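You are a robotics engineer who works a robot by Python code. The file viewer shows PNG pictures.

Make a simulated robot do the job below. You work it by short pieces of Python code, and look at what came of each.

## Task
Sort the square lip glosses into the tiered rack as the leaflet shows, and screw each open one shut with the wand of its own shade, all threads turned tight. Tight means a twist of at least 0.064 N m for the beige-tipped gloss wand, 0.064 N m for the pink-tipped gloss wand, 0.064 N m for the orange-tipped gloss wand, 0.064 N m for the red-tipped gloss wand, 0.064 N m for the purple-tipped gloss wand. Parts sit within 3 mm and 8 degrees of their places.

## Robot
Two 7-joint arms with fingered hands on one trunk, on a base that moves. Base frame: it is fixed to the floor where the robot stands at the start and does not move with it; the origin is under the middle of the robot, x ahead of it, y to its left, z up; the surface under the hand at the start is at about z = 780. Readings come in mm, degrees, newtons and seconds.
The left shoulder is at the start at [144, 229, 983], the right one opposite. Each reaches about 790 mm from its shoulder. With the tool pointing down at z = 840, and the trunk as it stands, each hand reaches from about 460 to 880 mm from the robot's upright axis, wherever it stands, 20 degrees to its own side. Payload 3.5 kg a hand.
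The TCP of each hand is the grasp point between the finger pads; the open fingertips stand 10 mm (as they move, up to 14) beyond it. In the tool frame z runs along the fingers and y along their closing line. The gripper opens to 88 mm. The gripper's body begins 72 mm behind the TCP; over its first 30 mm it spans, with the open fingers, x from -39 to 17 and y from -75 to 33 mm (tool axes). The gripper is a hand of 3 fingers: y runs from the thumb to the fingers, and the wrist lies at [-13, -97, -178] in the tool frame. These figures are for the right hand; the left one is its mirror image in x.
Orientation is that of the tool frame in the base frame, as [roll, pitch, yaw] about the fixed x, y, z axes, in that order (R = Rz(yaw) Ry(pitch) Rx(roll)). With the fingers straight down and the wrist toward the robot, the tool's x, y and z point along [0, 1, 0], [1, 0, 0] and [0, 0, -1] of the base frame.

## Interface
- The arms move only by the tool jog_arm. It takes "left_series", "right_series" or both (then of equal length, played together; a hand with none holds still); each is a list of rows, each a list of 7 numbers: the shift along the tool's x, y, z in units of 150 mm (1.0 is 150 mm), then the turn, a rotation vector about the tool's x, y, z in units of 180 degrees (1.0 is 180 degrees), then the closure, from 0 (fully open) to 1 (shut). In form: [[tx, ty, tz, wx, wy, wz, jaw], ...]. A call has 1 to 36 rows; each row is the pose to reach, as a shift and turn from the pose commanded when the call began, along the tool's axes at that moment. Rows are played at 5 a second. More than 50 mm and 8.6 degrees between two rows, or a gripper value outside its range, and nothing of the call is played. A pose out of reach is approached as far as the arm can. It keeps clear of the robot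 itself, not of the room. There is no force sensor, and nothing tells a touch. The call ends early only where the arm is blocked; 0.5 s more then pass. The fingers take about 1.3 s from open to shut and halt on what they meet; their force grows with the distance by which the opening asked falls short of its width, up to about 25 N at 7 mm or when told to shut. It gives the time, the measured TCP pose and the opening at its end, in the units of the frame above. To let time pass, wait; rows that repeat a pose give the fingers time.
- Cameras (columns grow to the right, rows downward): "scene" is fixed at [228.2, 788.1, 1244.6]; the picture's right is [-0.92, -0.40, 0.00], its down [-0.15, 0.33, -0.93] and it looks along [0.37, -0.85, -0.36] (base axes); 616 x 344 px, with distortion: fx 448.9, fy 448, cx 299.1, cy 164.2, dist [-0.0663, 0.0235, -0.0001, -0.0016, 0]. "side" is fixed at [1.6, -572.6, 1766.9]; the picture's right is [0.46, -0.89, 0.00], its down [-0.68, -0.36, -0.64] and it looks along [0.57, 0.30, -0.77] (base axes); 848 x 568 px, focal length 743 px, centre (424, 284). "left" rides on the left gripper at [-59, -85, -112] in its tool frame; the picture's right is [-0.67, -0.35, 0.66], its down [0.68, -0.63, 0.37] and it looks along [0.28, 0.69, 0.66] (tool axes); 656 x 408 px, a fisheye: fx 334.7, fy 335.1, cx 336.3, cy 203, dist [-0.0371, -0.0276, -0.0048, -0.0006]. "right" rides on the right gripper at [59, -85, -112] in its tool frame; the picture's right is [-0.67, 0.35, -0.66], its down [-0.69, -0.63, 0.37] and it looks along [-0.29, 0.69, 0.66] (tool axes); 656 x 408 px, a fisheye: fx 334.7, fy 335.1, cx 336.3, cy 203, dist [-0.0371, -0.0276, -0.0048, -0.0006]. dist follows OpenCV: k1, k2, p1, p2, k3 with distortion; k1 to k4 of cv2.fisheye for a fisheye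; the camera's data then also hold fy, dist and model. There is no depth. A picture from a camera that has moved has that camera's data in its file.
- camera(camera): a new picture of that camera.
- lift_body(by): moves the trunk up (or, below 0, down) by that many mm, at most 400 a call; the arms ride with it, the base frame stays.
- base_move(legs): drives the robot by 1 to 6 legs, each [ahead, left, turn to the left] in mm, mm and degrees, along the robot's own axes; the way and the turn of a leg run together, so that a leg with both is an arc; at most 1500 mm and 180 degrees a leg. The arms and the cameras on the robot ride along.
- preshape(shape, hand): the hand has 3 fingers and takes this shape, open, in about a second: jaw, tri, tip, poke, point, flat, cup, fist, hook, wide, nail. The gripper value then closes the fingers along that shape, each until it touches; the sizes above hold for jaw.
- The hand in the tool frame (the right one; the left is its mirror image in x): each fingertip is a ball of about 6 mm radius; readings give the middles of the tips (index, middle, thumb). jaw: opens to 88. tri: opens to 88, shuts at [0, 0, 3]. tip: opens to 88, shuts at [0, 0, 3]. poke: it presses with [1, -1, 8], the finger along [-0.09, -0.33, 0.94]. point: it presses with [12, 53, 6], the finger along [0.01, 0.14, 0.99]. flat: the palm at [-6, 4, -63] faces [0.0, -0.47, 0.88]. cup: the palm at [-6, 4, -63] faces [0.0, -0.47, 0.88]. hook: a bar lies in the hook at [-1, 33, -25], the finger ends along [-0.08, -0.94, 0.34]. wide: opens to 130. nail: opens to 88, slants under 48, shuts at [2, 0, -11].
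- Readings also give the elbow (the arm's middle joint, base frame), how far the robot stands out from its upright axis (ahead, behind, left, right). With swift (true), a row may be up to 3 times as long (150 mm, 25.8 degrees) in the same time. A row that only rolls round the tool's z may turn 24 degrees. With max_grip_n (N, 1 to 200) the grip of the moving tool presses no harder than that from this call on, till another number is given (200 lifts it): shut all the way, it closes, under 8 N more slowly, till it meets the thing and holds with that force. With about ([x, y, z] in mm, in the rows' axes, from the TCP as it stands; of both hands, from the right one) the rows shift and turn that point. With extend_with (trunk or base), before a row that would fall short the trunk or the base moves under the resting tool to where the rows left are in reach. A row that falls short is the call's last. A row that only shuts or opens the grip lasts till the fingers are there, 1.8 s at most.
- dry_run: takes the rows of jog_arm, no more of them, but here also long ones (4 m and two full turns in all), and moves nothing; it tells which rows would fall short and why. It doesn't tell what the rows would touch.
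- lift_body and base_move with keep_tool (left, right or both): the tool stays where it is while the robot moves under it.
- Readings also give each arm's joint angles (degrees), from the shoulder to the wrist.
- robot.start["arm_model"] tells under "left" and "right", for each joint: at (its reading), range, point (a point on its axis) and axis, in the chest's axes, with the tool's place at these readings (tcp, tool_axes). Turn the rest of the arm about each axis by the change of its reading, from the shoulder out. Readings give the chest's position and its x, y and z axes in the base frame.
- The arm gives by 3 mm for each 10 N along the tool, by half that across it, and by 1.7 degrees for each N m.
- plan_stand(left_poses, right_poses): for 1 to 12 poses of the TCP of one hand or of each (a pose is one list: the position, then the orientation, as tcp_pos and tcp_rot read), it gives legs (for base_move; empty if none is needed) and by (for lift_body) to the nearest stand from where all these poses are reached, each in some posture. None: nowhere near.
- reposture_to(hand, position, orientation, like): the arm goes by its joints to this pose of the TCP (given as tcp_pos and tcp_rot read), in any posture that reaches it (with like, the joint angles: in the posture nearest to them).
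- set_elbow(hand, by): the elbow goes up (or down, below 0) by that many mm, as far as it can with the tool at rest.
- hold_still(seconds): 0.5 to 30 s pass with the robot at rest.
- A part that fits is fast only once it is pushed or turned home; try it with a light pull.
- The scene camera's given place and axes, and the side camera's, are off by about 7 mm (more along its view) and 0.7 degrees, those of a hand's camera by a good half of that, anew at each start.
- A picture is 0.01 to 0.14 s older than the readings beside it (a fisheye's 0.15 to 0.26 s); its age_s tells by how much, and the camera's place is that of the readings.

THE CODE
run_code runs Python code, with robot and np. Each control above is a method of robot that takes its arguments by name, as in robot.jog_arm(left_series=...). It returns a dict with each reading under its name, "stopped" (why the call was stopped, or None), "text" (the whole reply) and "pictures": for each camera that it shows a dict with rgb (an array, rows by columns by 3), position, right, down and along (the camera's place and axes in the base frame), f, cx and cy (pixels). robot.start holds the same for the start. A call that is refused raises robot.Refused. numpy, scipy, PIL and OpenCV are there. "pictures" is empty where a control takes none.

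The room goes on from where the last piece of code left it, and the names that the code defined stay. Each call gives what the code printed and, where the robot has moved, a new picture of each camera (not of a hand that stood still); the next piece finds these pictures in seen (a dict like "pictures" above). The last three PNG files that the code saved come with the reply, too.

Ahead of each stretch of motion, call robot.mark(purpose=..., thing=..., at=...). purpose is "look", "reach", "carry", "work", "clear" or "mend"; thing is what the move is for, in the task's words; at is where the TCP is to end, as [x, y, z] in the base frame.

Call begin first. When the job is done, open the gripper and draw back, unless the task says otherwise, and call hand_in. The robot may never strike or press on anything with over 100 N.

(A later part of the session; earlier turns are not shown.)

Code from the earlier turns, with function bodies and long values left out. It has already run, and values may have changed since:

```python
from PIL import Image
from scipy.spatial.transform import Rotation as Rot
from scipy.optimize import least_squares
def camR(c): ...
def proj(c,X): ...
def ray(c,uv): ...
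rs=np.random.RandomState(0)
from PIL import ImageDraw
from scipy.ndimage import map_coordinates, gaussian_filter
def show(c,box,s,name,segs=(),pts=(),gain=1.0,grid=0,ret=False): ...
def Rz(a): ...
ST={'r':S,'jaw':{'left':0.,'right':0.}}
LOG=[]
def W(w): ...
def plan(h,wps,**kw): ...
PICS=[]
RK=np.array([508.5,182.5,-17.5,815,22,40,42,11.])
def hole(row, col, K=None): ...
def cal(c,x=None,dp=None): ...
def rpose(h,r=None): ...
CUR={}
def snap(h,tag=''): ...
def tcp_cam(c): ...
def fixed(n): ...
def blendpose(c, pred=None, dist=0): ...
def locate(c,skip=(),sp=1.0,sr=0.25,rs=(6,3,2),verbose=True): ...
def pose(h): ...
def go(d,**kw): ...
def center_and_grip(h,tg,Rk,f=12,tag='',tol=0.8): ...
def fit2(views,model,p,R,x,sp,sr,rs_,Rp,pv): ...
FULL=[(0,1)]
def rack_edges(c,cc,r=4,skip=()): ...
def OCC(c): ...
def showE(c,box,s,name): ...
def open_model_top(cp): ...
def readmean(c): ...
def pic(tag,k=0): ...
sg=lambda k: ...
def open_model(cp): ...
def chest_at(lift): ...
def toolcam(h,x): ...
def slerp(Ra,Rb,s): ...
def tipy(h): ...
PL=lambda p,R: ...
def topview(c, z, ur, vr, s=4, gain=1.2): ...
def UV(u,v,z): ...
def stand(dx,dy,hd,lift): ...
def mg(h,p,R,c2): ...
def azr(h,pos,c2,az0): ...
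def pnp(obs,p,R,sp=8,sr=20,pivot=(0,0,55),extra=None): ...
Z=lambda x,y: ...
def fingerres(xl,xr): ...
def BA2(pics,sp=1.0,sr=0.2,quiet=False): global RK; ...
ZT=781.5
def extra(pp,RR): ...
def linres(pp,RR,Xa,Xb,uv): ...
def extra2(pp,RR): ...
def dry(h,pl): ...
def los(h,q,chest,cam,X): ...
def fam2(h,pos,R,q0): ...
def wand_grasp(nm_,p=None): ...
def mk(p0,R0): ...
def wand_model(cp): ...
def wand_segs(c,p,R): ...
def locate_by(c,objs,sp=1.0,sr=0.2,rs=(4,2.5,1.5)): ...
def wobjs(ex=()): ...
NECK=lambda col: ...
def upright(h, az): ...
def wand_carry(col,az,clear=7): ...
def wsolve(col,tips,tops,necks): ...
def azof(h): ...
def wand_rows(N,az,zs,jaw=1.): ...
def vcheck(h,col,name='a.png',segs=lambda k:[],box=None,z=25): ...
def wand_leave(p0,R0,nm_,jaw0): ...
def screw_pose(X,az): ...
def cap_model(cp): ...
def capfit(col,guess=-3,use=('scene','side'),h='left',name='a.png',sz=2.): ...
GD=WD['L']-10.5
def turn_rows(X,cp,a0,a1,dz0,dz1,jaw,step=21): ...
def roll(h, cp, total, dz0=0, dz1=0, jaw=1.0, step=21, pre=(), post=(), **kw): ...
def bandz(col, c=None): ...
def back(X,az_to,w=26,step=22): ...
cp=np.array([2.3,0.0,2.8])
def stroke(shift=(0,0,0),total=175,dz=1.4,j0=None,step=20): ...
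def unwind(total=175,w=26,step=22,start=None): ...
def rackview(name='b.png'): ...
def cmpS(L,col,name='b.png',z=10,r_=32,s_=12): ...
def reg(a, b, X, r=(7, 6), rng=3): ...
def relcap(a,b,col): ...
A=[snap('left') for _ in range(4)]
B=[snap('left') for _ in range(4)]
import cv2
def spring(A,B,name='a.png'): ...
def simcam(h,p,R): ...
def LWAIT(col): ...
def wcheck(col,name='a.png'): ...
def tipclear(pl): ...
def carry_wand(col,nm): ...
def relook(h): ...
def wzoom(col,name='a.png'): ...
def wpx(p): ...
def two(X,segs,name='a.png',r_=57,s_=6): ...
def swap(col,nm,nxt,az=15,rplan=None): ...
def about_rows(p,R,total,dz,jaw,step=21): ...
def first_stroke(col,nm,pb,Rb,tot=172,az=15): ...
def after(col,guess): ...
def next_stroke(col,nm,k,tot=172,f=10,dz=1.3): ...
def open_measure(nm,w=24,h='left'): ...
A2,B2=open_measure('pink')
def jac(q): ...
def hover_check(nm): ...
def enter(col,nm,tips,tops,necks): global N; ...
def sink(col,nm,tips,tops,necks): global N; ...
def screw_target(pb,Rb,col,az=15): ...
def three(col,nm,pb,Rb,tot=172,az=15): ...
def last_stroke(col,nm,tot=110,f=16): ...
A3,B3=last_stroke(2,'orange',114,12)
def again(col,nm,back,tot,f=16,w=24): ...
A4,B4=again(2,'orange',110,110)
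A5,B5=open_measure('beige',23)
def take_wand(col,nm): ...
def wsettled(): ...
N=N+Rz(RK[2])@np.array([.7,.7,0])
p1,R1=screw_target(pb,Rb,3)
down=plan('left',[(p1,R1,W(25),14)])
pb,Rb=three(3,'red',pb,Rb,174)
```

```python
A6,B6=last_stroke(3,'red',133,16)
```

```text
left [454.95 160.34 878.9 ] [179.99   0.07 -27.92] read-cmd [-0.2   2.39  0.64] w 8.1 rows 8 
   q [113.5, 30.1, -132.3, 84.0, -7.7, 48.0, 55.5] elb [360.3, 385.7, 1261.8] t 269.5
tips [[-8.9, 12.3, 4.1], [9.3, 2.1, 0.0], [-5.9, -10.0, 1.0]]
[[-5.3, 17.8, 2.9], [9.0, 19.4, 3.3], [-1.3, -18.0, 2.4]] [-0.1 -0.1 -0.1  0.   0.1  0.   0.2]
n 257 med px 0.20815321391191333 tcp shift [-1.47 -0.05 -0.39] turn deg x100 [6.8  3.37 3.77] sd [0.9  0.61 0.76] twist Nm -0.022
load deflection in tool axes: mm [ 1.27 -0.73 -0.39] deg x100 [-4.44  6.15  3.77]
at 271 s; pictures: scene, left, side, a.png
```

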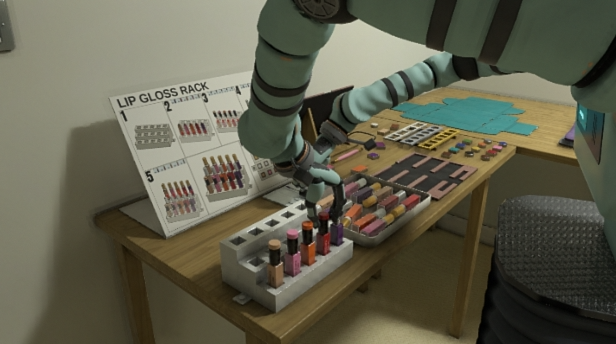

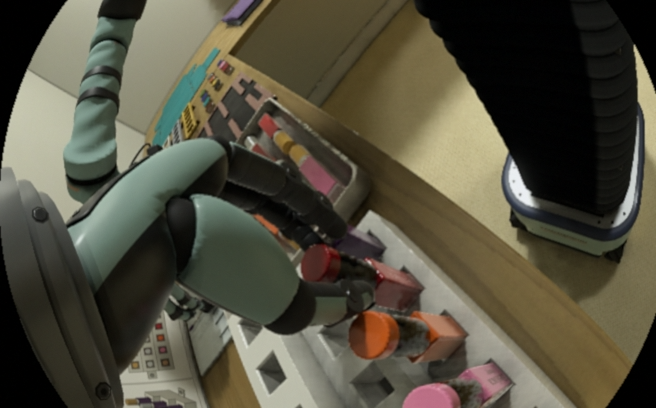

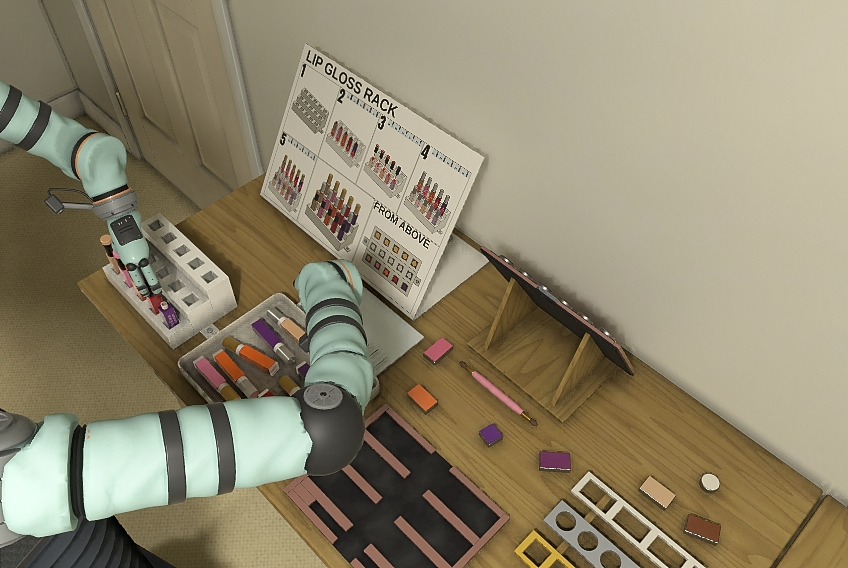

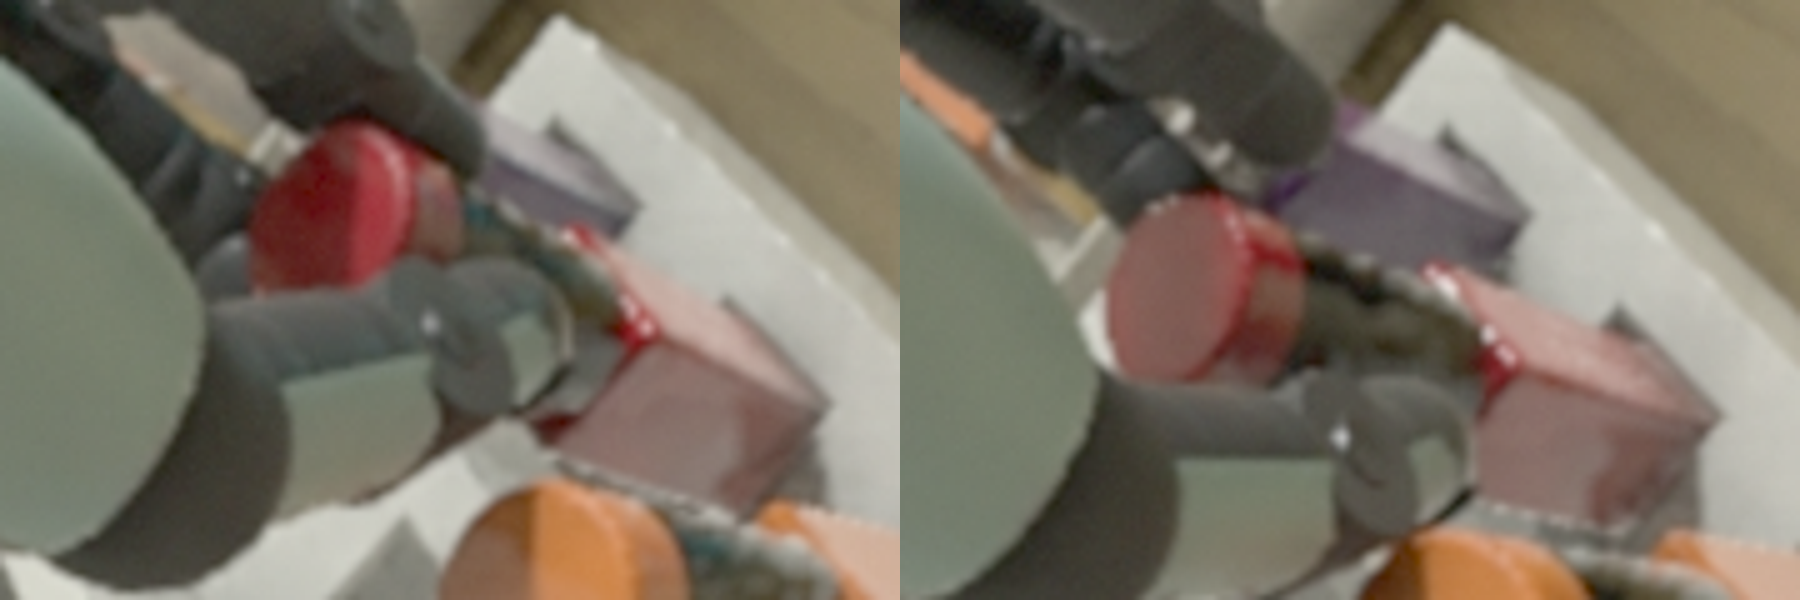

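```python
print([k for k in A6[0] if k not in('rgb',)]);print([(round(L[0].get('age_s',-1),3),round(L[-1].get('age_s',-1),3)) for L in(A,B,A2,B2,A3,B3,A4,B4,A5,B5,A6,B6)])
for d,r in LOG[-40:]:
    pass
idx={c['tag']:c for c in PICS if c['name']=='left'}
rs_=[r for d,r in LOG if 'left' in d and d['left'][-1][2]==1. and r['t']>133];print([(r['t'],list(r['pictures'])) for r in rs_])
for r,L,nm in zip(rs_,(A,A2,A3,A4,A5,A6),('beige s5','pink','orange12','orange16','beige2','red')):
    print(nm);spring([idx[{'beige s5':'beige s5','pink':'pink last','orange12':'orange last','orange16':'orange again','beige2':'beige again','red':'red last'}[nm]]],L[-1:])
    if 'left' in r['pictures']:
        c=dict(r['pictures']['left']);c['name']='left';c['tcp']=rpose('left',r);spring([c],L[-1:])
o=Image.new('RGB',(1800,900))
for k,c in enumerate([B3[-1],B4[-1]]): o.paste(show(c,(298,232,410,318),8,'',gain=1.8,ret=True),(900*k,0))
o.save('a.png')
```

```text
['position', 'right', 'down', 'along', 'f', 'cx', 'cy', 'fy', 'dist', 'model', 'age_s', 'name', 'tag', 'tcp', 'tips', 'w']
[(0.197, 0.197), (0.184, 0.184), (0.167, 0.167), (0.188, 0.188), (0.172, 0.172), (0.177, 0.177), (0.168, 0.168), (0.171, 0.171), (0.165, 0.165), (0.168, 0.168), (0.192, 0.192), (0.196, 0.196)]
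[(134.2, []), (172.2, []), (212.9, []), (218.3, []), (226.8, []), (269.5, [])]
beige s5
n 343 med px 0.008060260896399996 tcp shift [-0. -0.  0.] turn deg x100 [0.06 0.01 0.02] sd [0.44 0.36 0.34] twist Nm -0.0
pink
n 392 med px 0.00939656337317274 tcp shift [0. 0. 0.] turn deg x100 [0.03 0.12 0.01] sd [0.38 0.29 0.29] twist Nm -0.0
orange12
n 320 med px 0.009241026339083191 tcp shift [-0. -0.  0.] turn deg x100 [ 0.08 -0.06 -0.02] sd [0.43 0.32 0.34] twist Nm 0.0
orange16
n 353 med px 0.008386758194518507 tcp shift [-0.    0.    0.01] turn deg x100 [ 0.15  0.06 -0.03] sd [0.4 0.3 0.3] twist Nm 0.0
beige2
n 400 med px 0.007231835488056504 tcp shift [-0.  0. -0.] turn deg x100 [-0.03 -0.06 -0.02] sd [0.41 0.33 0.34] twist Nm 0.0
red
n 255 med px 0.010338017999302451 tcp shift [ 0.  0. -0.] turn deg x100 [-0.17  0.11  0.03] sd [0.44 0.31 0.3 ] twist Nm -0.0
at 271 s; pictures: a.png
```

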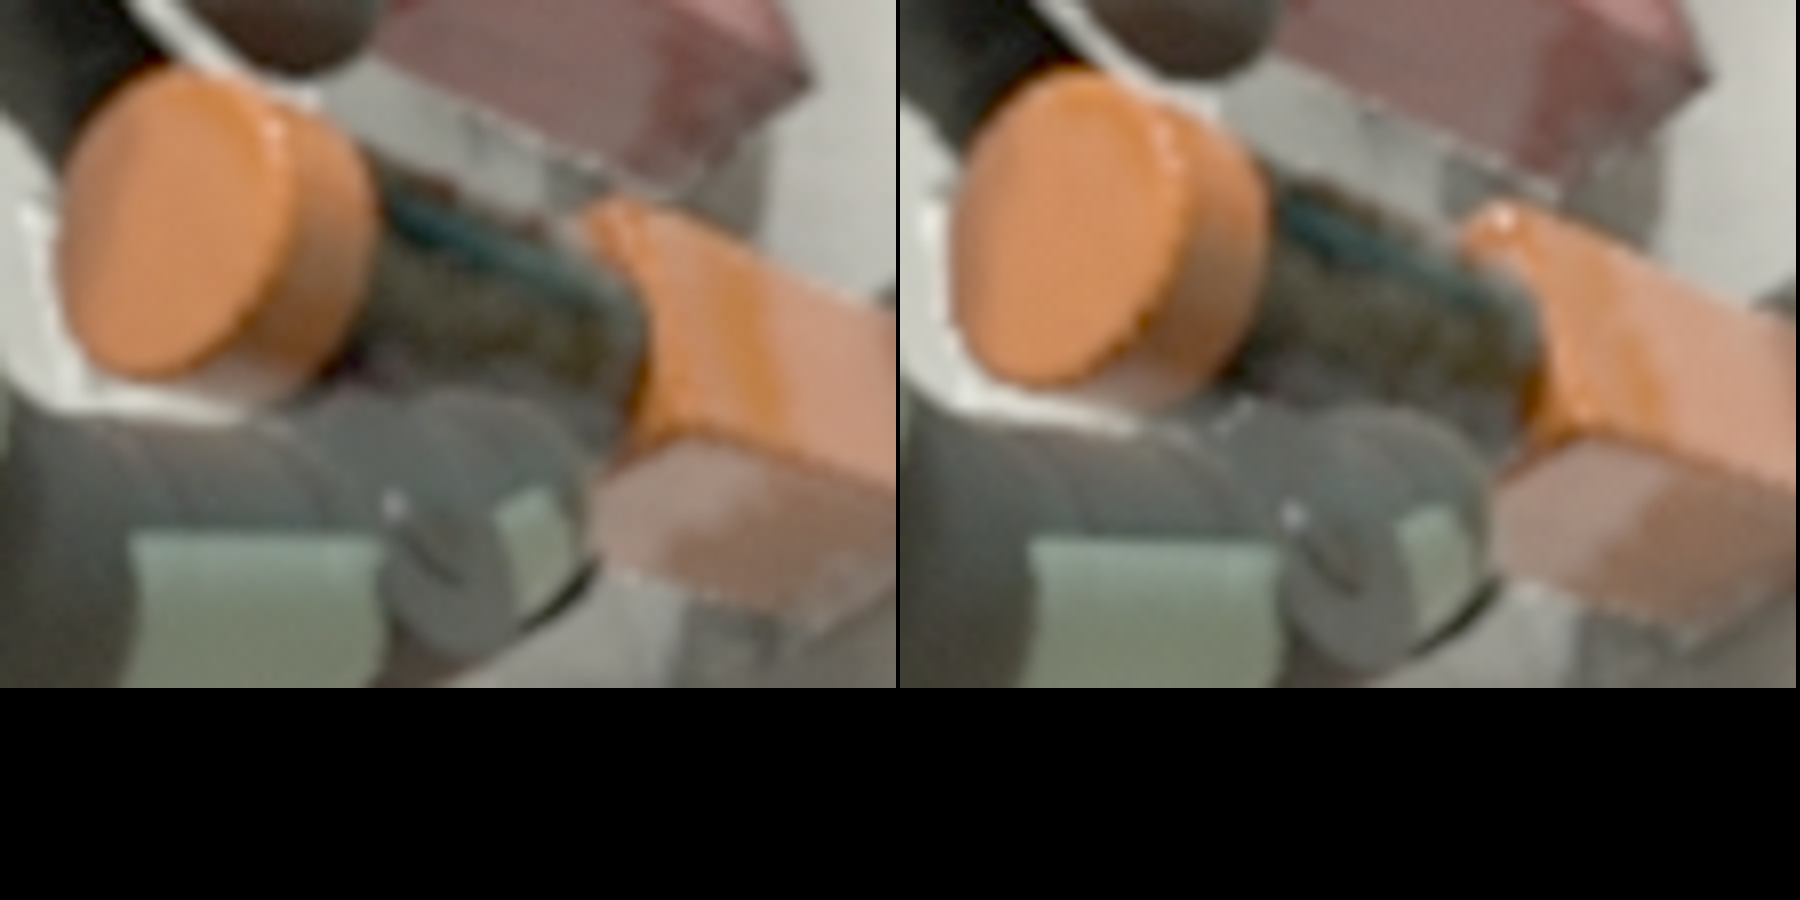

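```python
def relrot(a,b):
    import io,contextlib
    with contextlib.redirect_stdout(io.StringIO()): x=spring([a],[b])
    rd=np.degrees(Rot.from_matrix(b['tcp'][1]@a['tcp'][1].T).as_rotvec());return x[3:],rd
for nm,T in(('beige',['back1','back2','beige s3','beige s4']),('pink',['pink s1','pink s2','pink s3']),('orange',['orange s1','orange s2','orange s3']),('red',['red s1','red s2','red s3'])):
    for t in T:
        a,b=idx[T[0]],idx[t];x,rd=relrot(a,b) if t!=T[0] else (np.zeros(3),np.zeros(3));print(t,'age',b['age_s'],'picture',x,'reading',rd,'diff',x-rd)
print([(round(r['t'],2),len(d['left'])) for d,r in LOG if 'left' in d and r['t']>100])
print(rs_[-1]['text'])
```

```text
back1 age 0.189 picture [0. 0. 0.] reading [0. 0. 0.] diff [0. 0. 0.]
back2 age 0.169 picture [ 0.15 -0.06  0.4 ] reading [ 0.17 -0.26  0.  ] diff [-0.03  0.2   0.4 ]
beige s3 age 0.192 picture [0.53 0.11 1.4 ] reading [ 0.15 -0.17  0.  ] diff [0.38 0.28 1.4 ]
beige s4 age 0.175 picture [ 0.43 -0.12  1.46] reading [0.1  0.03 0.  ] diff [ 0.33 -0.15  1.46]
pink s1 age 0.172 picture [0. 0. 0.] reading [0. 0. 0.] diff [0. 0. 0.]
pink s2 age 0.182 picture [0.45 0.1  0.3 ] reading [0.29 0.08 0.2 ] diff [0.16 0.03 0.1 ]
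pink s3 age 0.194 picture [-0.12  0.38 -1.6 ] reading [0.12 0.34 0.  ] diff [-0.24  0.04 -1.6 ]
orange s1 age 0.166 picture [0. 0. 0.] reading [0. 0. 0.] diff [0. 0. 0.]
orange s2 age 0.176 picture [-0.06  0.25  0.29] reading [-0.15  0.17  0.5 ] diff [ 0.09  0.08 -0.21]
orange s3 age 0.172 picture [-0.12  0.17  0.16] reading [-0.17  0.26  0.2 ] diff [ 0.06 -0.09 -0.04]
red s1 age 0.176 picture [0. 0. 0.] reading [0. 0. 0.] diff [0. 0. 0.]
red s2 age 0.176 picture [ 0.61 -0.08  1.1 ] reading [ 0.12 -0.07 -0.2 ] diff [ 0.49 -0.01  1.3 ]
red s3 age 0.185 picture [ 1.53 -0.17  0.01] reading [ 0.32 -0.02 -0.2 ] diff [ 1.22 -0.15  0.21]
[(106.2, 18), (107.5, 4), (108.7, 2), (111.5, 9), (115.0, 9), (120.9, 20), (126.8, 20), (132.4, 20), (134.2, 4), (138.7, 6), (151.8, 12), (158.6, 23), (164.3, 20), (169.9, 19), (172.2, 7), (177.7, 12), (191.8, 12), (198.8, 23), (204.6, 19), (210.5, 20), (212.9, 7), (218.3, 12), (223.6, 18), (226.8, 10), (231.4, 9), (249.0, 12), (255.5, 23), (261.4, 19), (266.9, 20), (269.5, 8)]
t: 269.5
left_tcp_pos: [454.6, 160.6, 878.7]
left_tcp_rot: [180.0, 0.0, -27.8]
left_grip_width: 8.1
left_shape: jaw
left_fingertips: [[-8.9, 12.3, 4.1], [9.3, 2.1, 0.0], [-5.9, -10.0, 1.0]]
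left_joint angles: [113.5, 30.1, -132.3, 84.0, -7.7, 48.0, 55.5]
left_elbow: [360.3, 385.7, 1261.8]
right_tcp_pos: [586.6, -84.1, 820.4]
right_tcp_rot: [180.0, 21.7, 162.2]
right_grip_width: 22.2
right_shape: jaw
right_fingertips: [[4.1, 19.0, 4.0], [-9.0, 17.9, 3.9], [-0.4, -19.1, 3.1]]
right_joint angles: [61.7, 58.9, -71.5, 83.7, 97.8, -33.4, -40.0]
right_elbow: [273.6, -303.0, 1094.8]
left joints allow a turn about the tool's z of: [130.0, -160.0]
trunk travel left (down, up): [-243.0, 211.0]
robot x, y, heading: [-0.5, 140.3, 0.1]
stands out: [614.0, 230.0, 312.0, 509.0]
chest position: [11.0, 137.2, 1165.6]
chest axes: [[0.9923, -0.0001, -0.1241], [0.0002, 1.0, 0.0013], [0.1241, -0.0013, 0.9923]]
at 271 s; pictures: none, as the robot has not moved
```

```python
pb,Rb=capfit(3,-7.3,name='b.png');p,R=pose('left');after.e=R.T@(pb+Rb[:,2]*GD-p)-cp;print(after.e)
def twist_test(nm,tot,f,sh=(0,0,0),step=12,w=24,pre=()):
    rows=list(pre)
    if not rows: rows=stroke(sh,total=tot,dz=0,step=step)
    else: rows+=[(*rows[-1][:2],1.)]+about_rows(*rows[-1][:2],tot,0,1.,step)
    robot.mark(purpose='work',thing=nm+'-tipped gloss wand',at=list(rows[-1][0]))
    r=go({'left':rows},max_grip_n=f,tag=nm+' test');S=CUR['left']
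    r=robot.hold_still(seconds=.5);ST['r']=r;print('tips',r['left_fingertips'],r['left_grip_width']);c=snap('left');blendpose(c,tcp_cam(S),0);print('stale part:',end=' ');spring([S],[c])
    A,B=open_measure(nm,w);o=Image.new('RGB',(1800,600))
    for k,c in enumerate([A[-1],B[-1]]): o.paste(show(c,(260,205,440,325),5,'',gain=1.8,ret=True),(900*k,0))
    o.save('a.png');return A,B
sh=np.clip(after.e*.7,-2.5,2.5);print(dry('left',stroke(sh,total=36,dz=0,step=12)),dry('left',stroke(sh,total=90,dz=0,step=12)))
```

```text
locate n 17 in 15 rms px 0.26 shift from first guess [-0.27  0.66 -0.07  0.04 -0.01  0.07]
fit n 89/120 in 63 x [ 1.73 -0.54  0.22  0.5   0.61 -0.  ] sd [0.29 0.46 0.37 0.81 0.57 0.01] costs [np.float64(64.1), np.float64(64.9), np.float64(64.9), np.float64(67.6)]
cap foot - neck top [ 1.88 -0.02 -7.08] lean [ 0.61 -0.5 ]
[ 3.45  1.68 -0.85]
every row is in reach every row is in reach
at 271 s; pictures: scene, side, b.png
```

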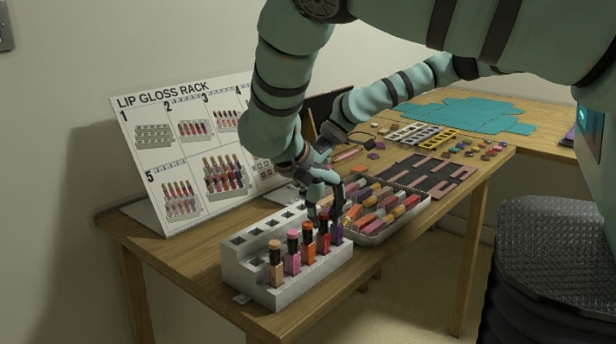

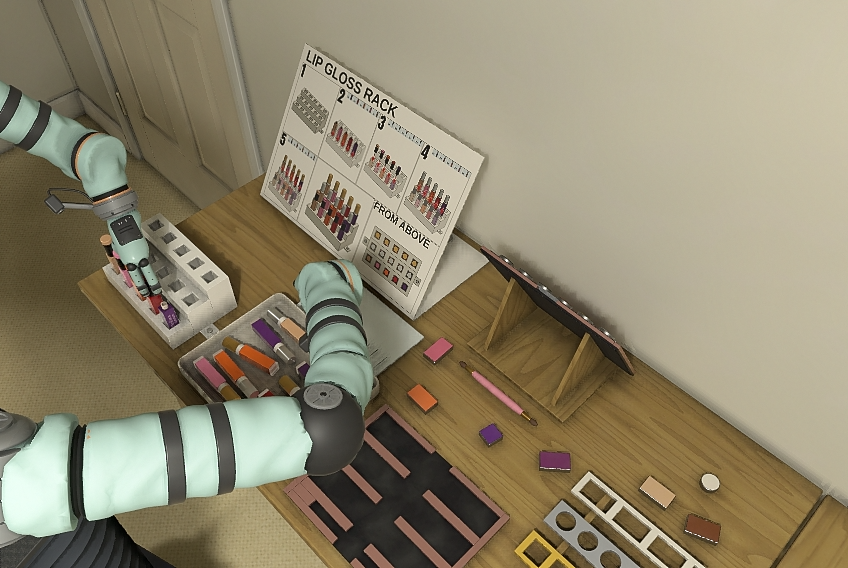

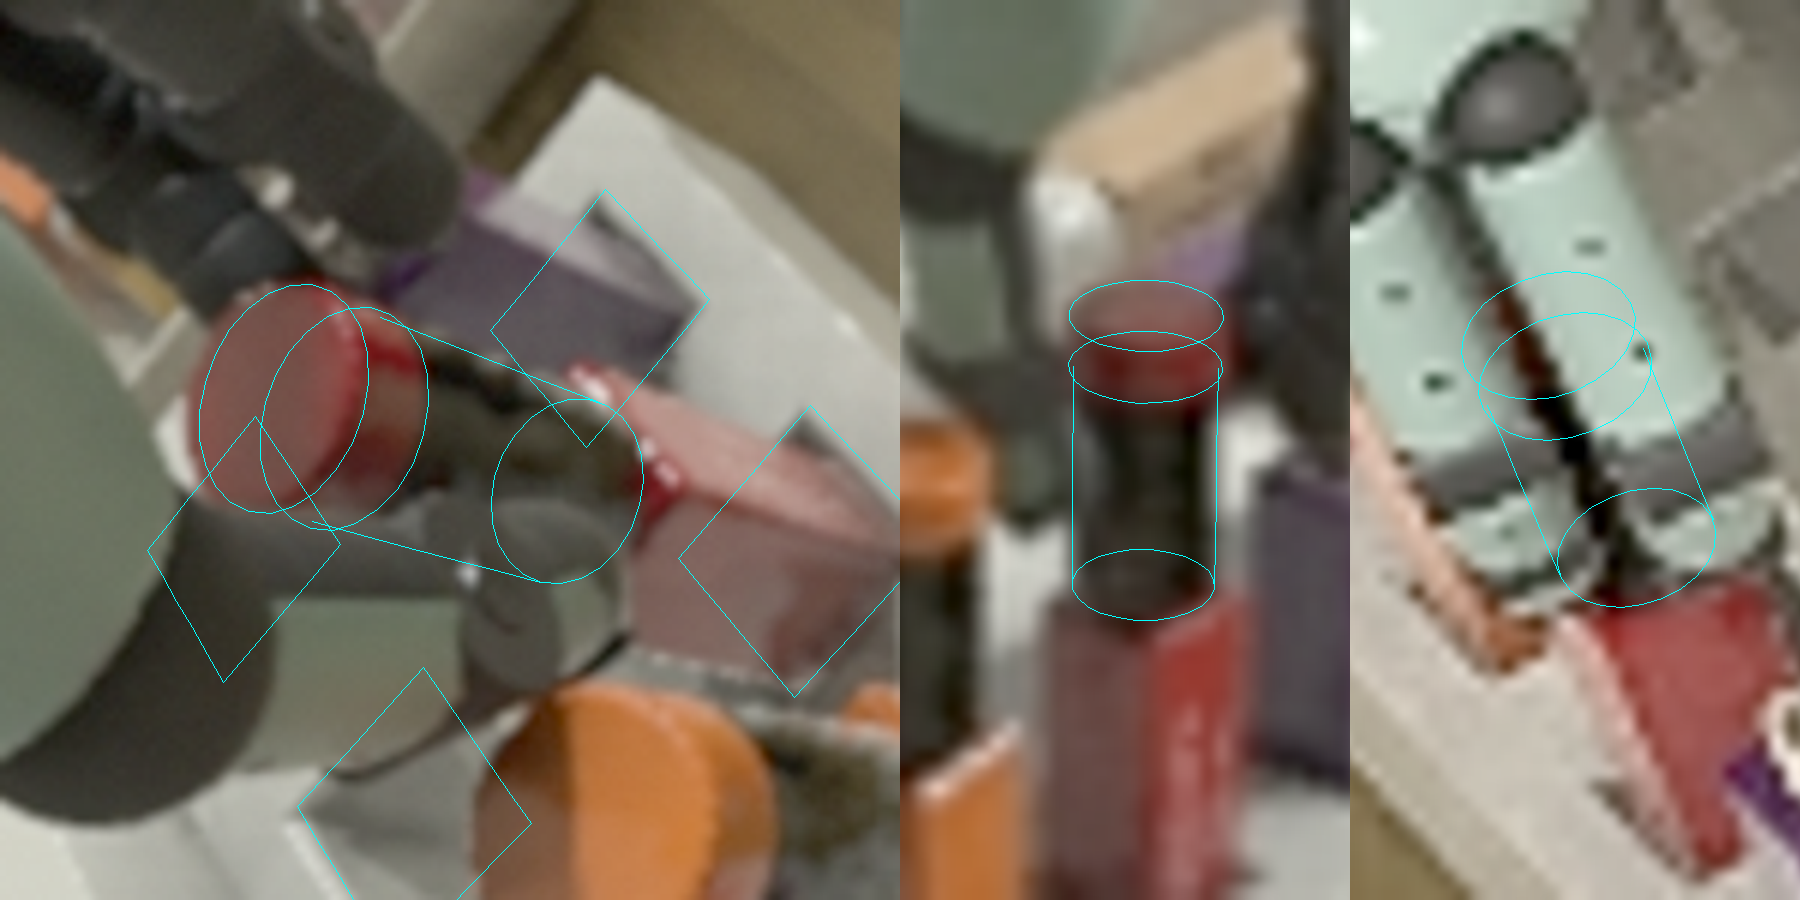

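```python
A7,B7=twist_test('red',36,10,sh=(2.7,1.2,-.5))
```

```text
left [456.5  159.72 879.33] [179.72   0.22 -63.6 ] read-cmd [-0.91 -1.74 -0.34] w 10.7 rows 5 
   q [109.6, 20.7, -128.5, 65.5, -31.9, 81.9, 27.9] elb [365.0, 341.9, 1225.3] t 272.8
tips [[-6.0, 10.9, 3.2], [10.2, 8.0, 3.0], [-3.0, -11.8, 1.9]] 11.5
stale part: n 271 med px 0.11870645492641074 tcp shift [-0.17  0.52 -0.1 ] turn deg x100 [  9.43  -6.41 -28.66] sd [0.72 0.59 0.44] twist Nm 0.169
[[-5.3, 18.3, 3.7], [9.0, 17.8, 2.6], [-0.2, -18.9, 2.5]] [ 0.   0.   0.   0.  -0.1  0.2 -0.1]
n 285 med px 0.13868209859396075 tcp shift [0.7  0.79 0.5 ] turn deg x100 [  6.37  -5.8  -12.44] sd [0.83 0.65 0.41] twist Nm 0.073
load deflection in tool axes: mm [0.4  0.97 0.51] deg x100 [ -8.06   3.21 -12.4 ]
at 275 s; pictures: scene, left, side, a.png
```

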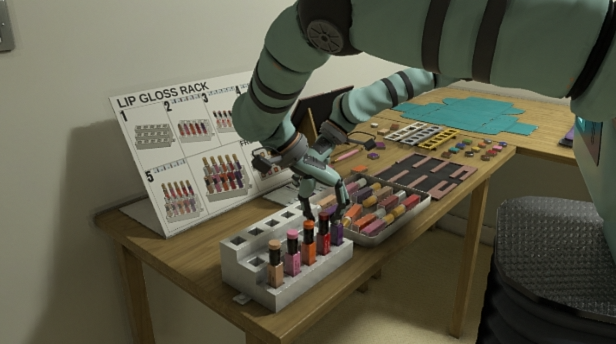

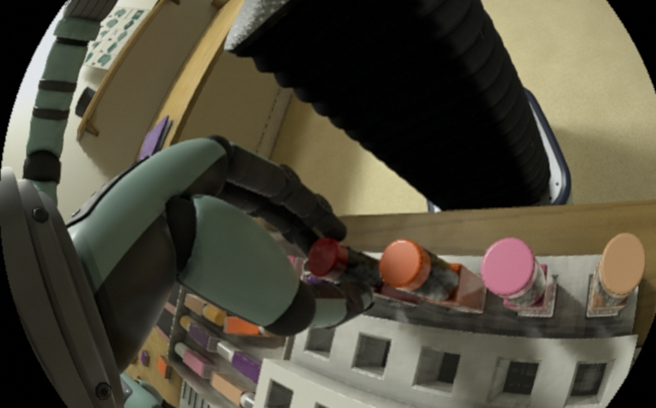

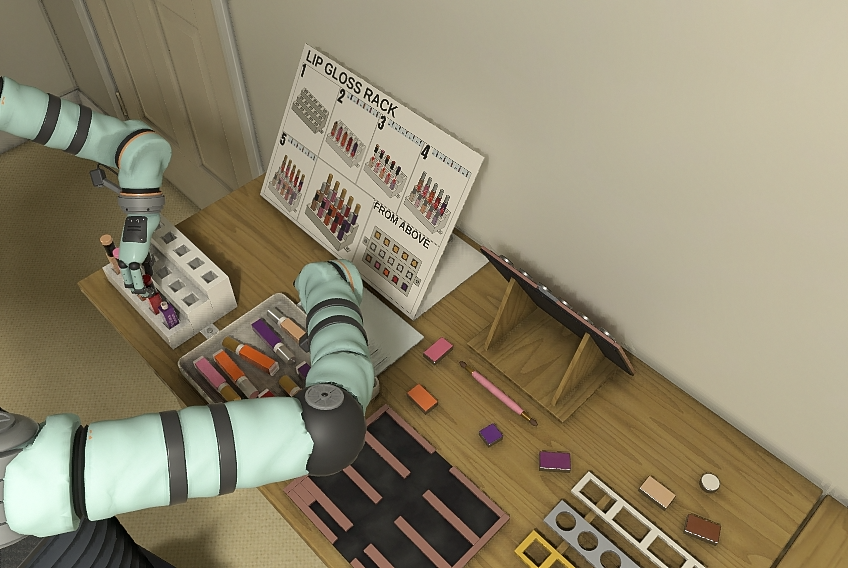

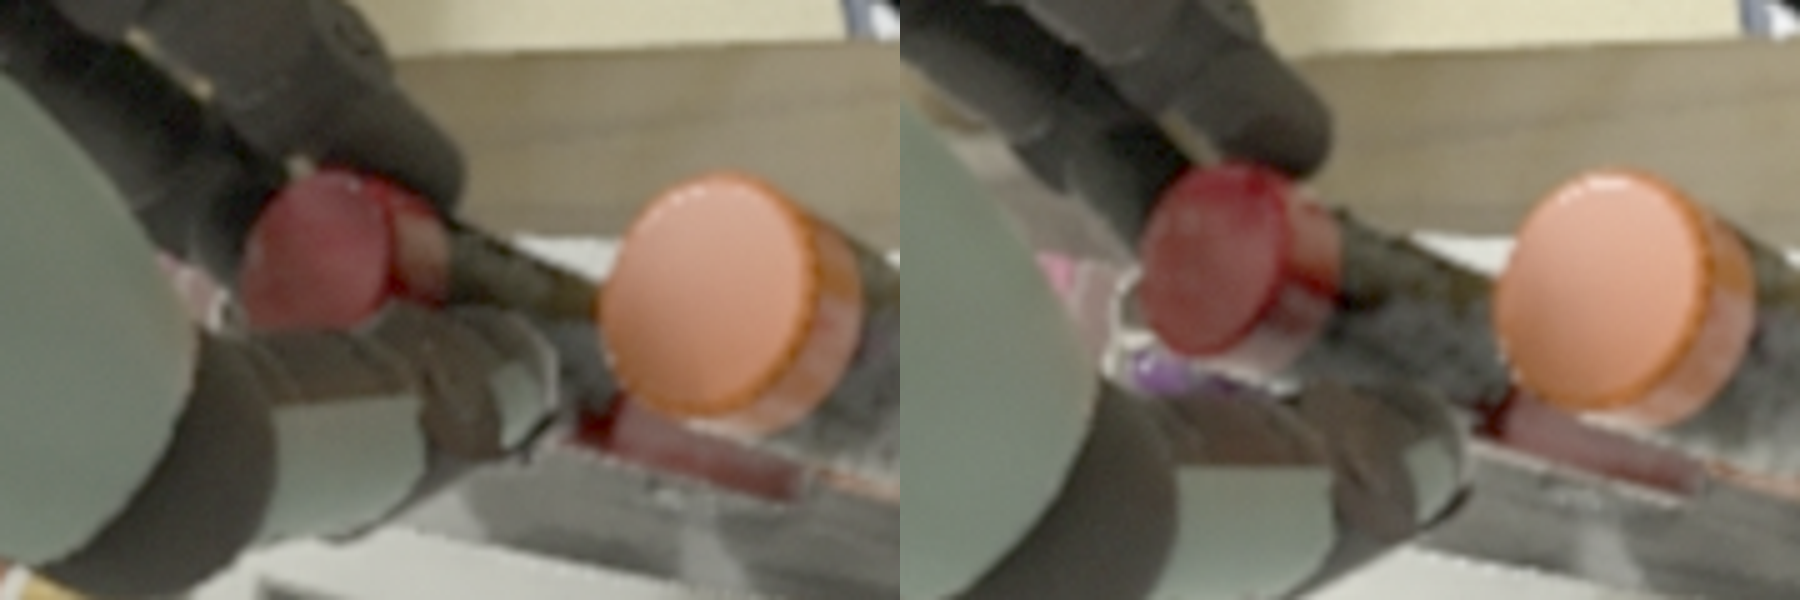

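```python
def depth(c,d):
    # ray cast on rack tiers, table top and floor; returns distance and class (0 unsure, 1 near, 2 far)
    C=c['position'];Q=Rz(RK[2]).T;o=Q@(C-np.array([RK[0],RK[1],0]));dd=Q@d;best=(1e9,0)
    def box(lo,hi):
        t1=(np.array(lo)-o)/dd;t2=(np.array(hi)-o)/dd;a=np.minimum(t1,t2).max();b=np.maximum(t1,t2).min();return a if 0<a<b else None
    for k in range(3):
        t=box((-63+41.9*k,-100,ZT),(-63+41.9*(k+1),100,814.4+22*k))
        if t and t<best[0]: best=(t,1)
    t=box((-100,-1500,ZT-30),(330,125,ZT))
    if t and t<best[0]: best=(t,1)
    for col in range(5):
        h=Q@(hole(0,col)-np.array([RK[0],RK[1],0]));t=box((h[0]-13,h[1]-13,814),(h[0]+13,h[1]+13,892))
        if t and t<best[0]: best=(t,0)
    if best[0]>1e8:
        t=min(-C[2]/d[2],2500) if d[2]<-.05 else 2500
        X=C+d*np.linspace(100,t,30)[:,None];best=(t,0 if (np.hypot(X[:,0]-0,X[:,1]-140)<300).any() else 2)
    return best
def spring2(A,B,name=None,q=.01):
    g=lambda L:(lambda I:(I-gaussian_filter(I,6))/(gaussian_filter(I,12)+20))(np.mean([c['rgb'] for c in L],0).mean(2))
    ga,gb=[np.clip(128+260*g(L),0,255).astype(np.uint8) for L in(A,B)]
    c=cal(A[-1],dp=np.zeros(6));m=np.zeros(ga.shape,np.uint8);yy,xx=np.mgrid[:408,:656];m[(np.hypot(xx-336,yy-203)<318)&(yy>8)&(yy<400)]=255
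    cv2.fillPoly(m,[np.array([(0,150),(70,195),(140,145),(215,120),(300,160),(365,215),(390,300),(345,335),(280,348),(180,310),(140,408),(0,408)])],0)
    p0=cv2.goodFeaturesToTrack(ga,700,q,6,mask=m);p1,st,er=cv2.calcOpticalFlowPyrLK(ga,gb,p0,None,winSize=(13,13),maxLevel=1,criteria=(3,50,.001));p0=p0[:,0].astype(float);p1=p1[:,0].astype(float)
    d=ray(c,p0);tk=np.array([depth(c,x) for x in d]);ok=tk[:,1]>0;d,p0,p1,tk=d[ok],p0[ok],p1[ok],tk[ok];C=c['position'];M=camR(c);X=C+d*tk[:,:1]
    def f(x,s=slice(None)):
        k=dict(c);k['position']=C+x[:3];Q=Rot.from_rotvec(np.radians(x[3:])).as_matrix();k['right'],k['down'],k['along']=M@Q.T
        return (proj(k,X[s])-p1[s]).ravel()
    o=least_squares(f,np.zeros(6),loss='cauchy',f_scale=.1);bs=[least_squares(f,o.x,loss='cauchy',f_scale=.1,args=(rs.randint(0,len(X),len(X)),)).x for _ in range(12)]
    P_,R_=A[-1]['tcp'];Q=Rot.from_rotvec(np.radians(o.x[3:])).as_matrix();t=-R_.T@(C+o.x[:3]+Q@(P_-C)-P_);r_=-R_.T@o.x[3:]
    print('near',int((tk[:,1]==1).sum()),'far',int((tk[:,1]==2).sum()),'med px',round(np.median(abs(o.fun)),3),'load mm',t,'deg x100',r_*100,'sd',np.std(bs,0)[3:]*100,'twist Nm',round(-r_[2]/1.7+(2.3*t[1]/.15)/1000,3))
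    if name:
        im=show(c,(0,0,656,408),2,'',gain=1.4,ret=True);dr=ImageDraw.Draw(im);e=o.fun.reshape(-1,2)
        for a,b,k,ee in zip(p0,p1,tk[:,1],e):
            dr.line([tuple(a*2),tuple(a*2+(b-a)*20)],fill=(0,255,0) if k==1 else (0,128,255));dr.line([tuple(a*2),tuple(a*2+ee*20)],fill=(255,0,0))
        im.save(name)
for nm,a,b in(('beige s5',A,B),('pink',A2,B2),('orange12',A3,B3),('orange16',A4,B4),('beige2',A5,B5),('red16',A6,B6)): print(nm,end=' ');spring2(a,b)
print('red10',end=' ');spring2(A7,B7,'a.png')
```

```text
beige s5 near 112 far 142 med px 0.06 load mm [0.32 0.53 0.54] deg x100 [ 1.65 15.84 -4.95] sd [0.64 0.23 0.13] twist Nm 0.037
pink near 202 far 122 med px 0.198 load mm [1.24 0.68 0.74] deg x100 [-16.55   2.42 -56.64] sd [1.97 0.55 0.85] twist Nm 0.344
orange12 near 184 far 85 med px 0.115 load mm [0.02 0.6  0.41] deg x100 [-16.15  -6.41   7.47] sd [0.54 0.44 0.38] twist Nm -0.035
orange16 near 194 far 98 med px 0.18 load mm [1.76 0.13 0.07] deg x100 [ -9.53  30.07 -64.69] sd [0.66 0.82 0.98] twist Nm 0.382
beige2 near 136 far 212 med px 0.163 load mm [-0.28  2.23  1.49] deg x100 [ 14.25  -3.74 -37.94] sd [0.84 1.32 0.72] twist Nm 0.257
red16 near 125 far 69 med px 0.251 load mm [ 0.99 -0.55 -0.6 ] deg x100 [ -6.17   8.72 -11.55] sd [4.17 3.37 2.56] twist Nm 0.059
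red10 near 134 far 49 med px 0.107 load mm [0.38 1.   0.51] deg x100 [-1.01  2.97 -9.99] sd [0.88 1.59 0.24] twist Nm 0.074
at 275 s; pictures: a.png
```

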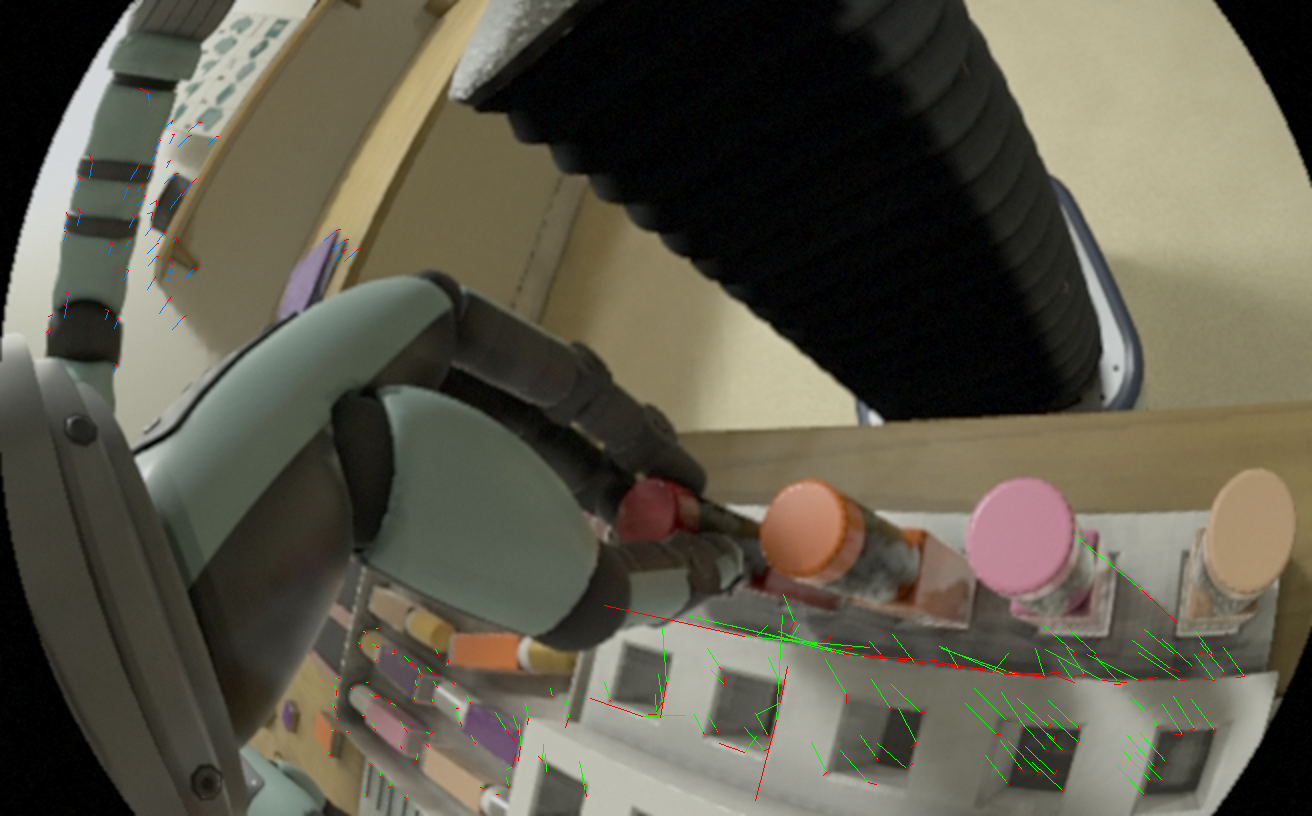

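```python
def eased(p,R,total,jaw,step=21,dz=0):
    a=abs(total);tail=[a-14,a-4,a];n=int(np.ceil(tail[0]/step));an=[tail[0]*k/n for k in range(1,n)]+tail;s=np.sign(total)
    return [(p+R@cp-R@Rz(s*x)@cp+R[:,2]*dz*x/a,R@Rz(s*x),jaw) for x in an]
locate(CUR['left'],skip=FULL);p,R=pose('left');print(azof('left'))
rows=eased(p,R,-(12-azof('left')),W(24));print(dry('left',rows),dry('left',rows+about_rows(*rows[-1][:2],42,0,W(24),14)))
robot.mark(purpose='work',thing='red-tipped gloss wand',at=list(rows[-1][0]))
go({'left':rows},tag='red back');pb,Rb=after(3,-7.3)
```

```text
locate n 29 in 24 rms px 0.29 shift from first guess [ 0.22  1.57 -0.36  0.21 -0.08  0.06]
-153.5118108265319
every row is in reach every row is in reach
left [457.83 156.37 879.69] [-179.9     0.01  101.66] read-cmd [-1.81  0.17  0.53] w 24.7 rows 10 
   q [119.6, 21.5, -123.9, 109.4, 78.8, -68.4, 157.1] elb [350.8, 329.4, 1284.3] t 277.1
locate n 40 in 25 rms px 0.61 shift from first guess [-0.61 -1.28  1.91 -0.08 -0.3  -0.18]
fit n 95/120 in 75 x [ 0.26  0.77  0.08  0.01  0.85 -0.  ] sd [0.35 0.32 0.39 0.63 0.68 0.01] costs [np.float64(54.8), np.float64(55.4), np.float64(55.6), np.float64(55.6)]
cap foot - neck top [ 0.09  0.83 -7.22] lean [ 0.85 -0.01]
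cap in tool - wanted [ 2.38 -0.09  2.17]
at 277 s; pictures: scene, left, side, b.png, a.png
```

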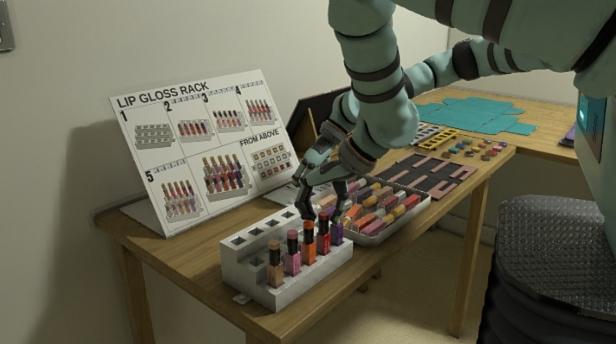

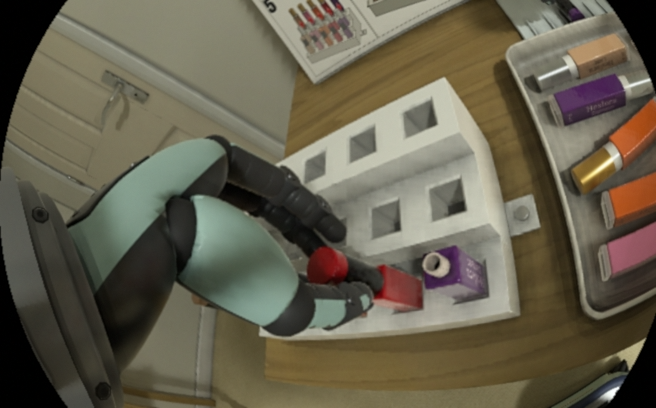

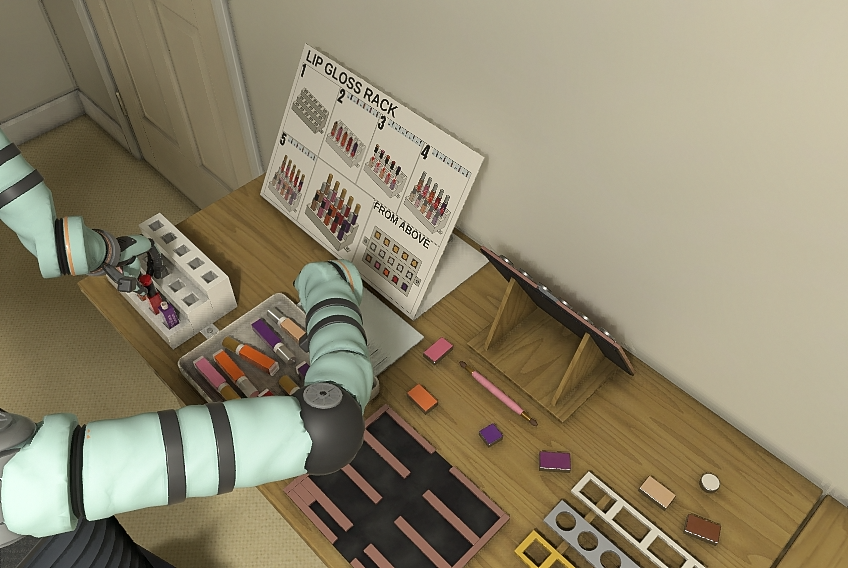

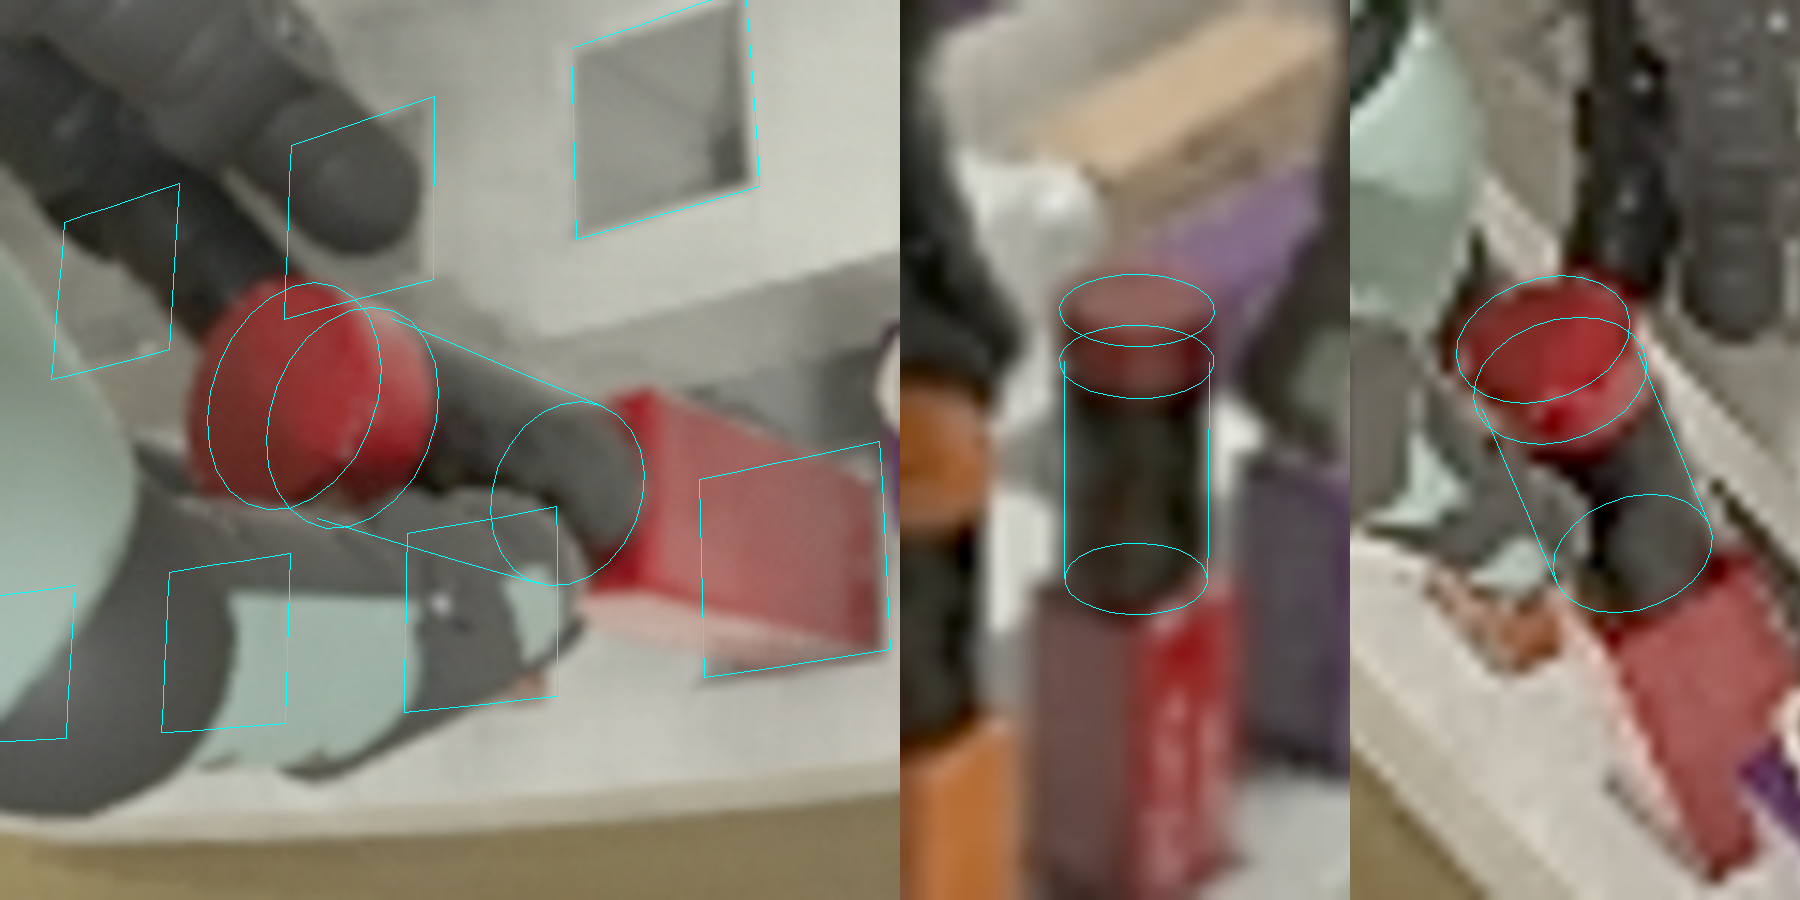

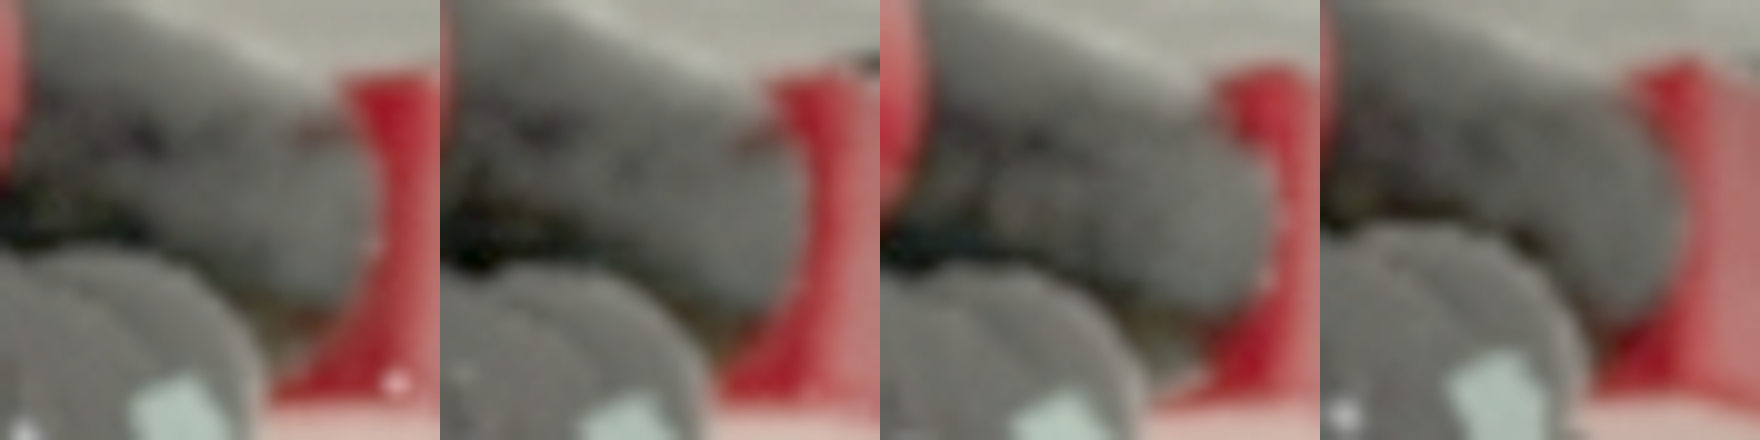

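```python
A8,B8=twist_test('red',36,16,sh=(1.8,-.1,.5));spring2(A8,B8,'b.png')
```

```text
left [455.6  156.6  880.48] [179.96  -0.16  65.69] read-cmd [-1.23 -0.03 -1.86] w 11.0 rows 5 
   q [114.9, 33.3, -124.2, 114.7, 49.3, -49.2, 128.2] elb [357.1, 394.4, 1279.3] t 278.9
tips [[-5.4, 7.6, 3.6], [9.3, 9.6, 3.0], [-4.5, -11.1, 1.5]] 11.4
stale part: n 400 med px 0.073371510964364 tcp shift [0.48 0.21 0.29] turn deg x100 [ -1.41  11.93 -30.21] sd [0.7  0.59 0.48] twist Nm 0.178
[[-5.3, 16.9, 3.4], [9.3, 17.6, 3.1], [0.1, -18.3, 2.2]] [ 0.1  0.1  0.   0.   0.   0.3 -0.3]
n 400 med px 0.0659303630696968 tcp shift [0.19 0.45 0.61] turn deg x100 [  2.79   2.5  -14.59] sd [0.8  0.63 0.55] twist Nm 0.086
load deflection in tool axes: mm [-0.49  0.01  0.6 ] deg x100 [ -3.37  -1.53 -14.6 ]
near 344 far 186 med px 0.072 load mm [-0.37  0.28  0.58] deg x100 [ 3.49 -4.5  -7.21] sd [0.21 0.13 0.04] twist Nm 0.047
at 281 s; pictures: scene, left, side, a.png, b.png
```

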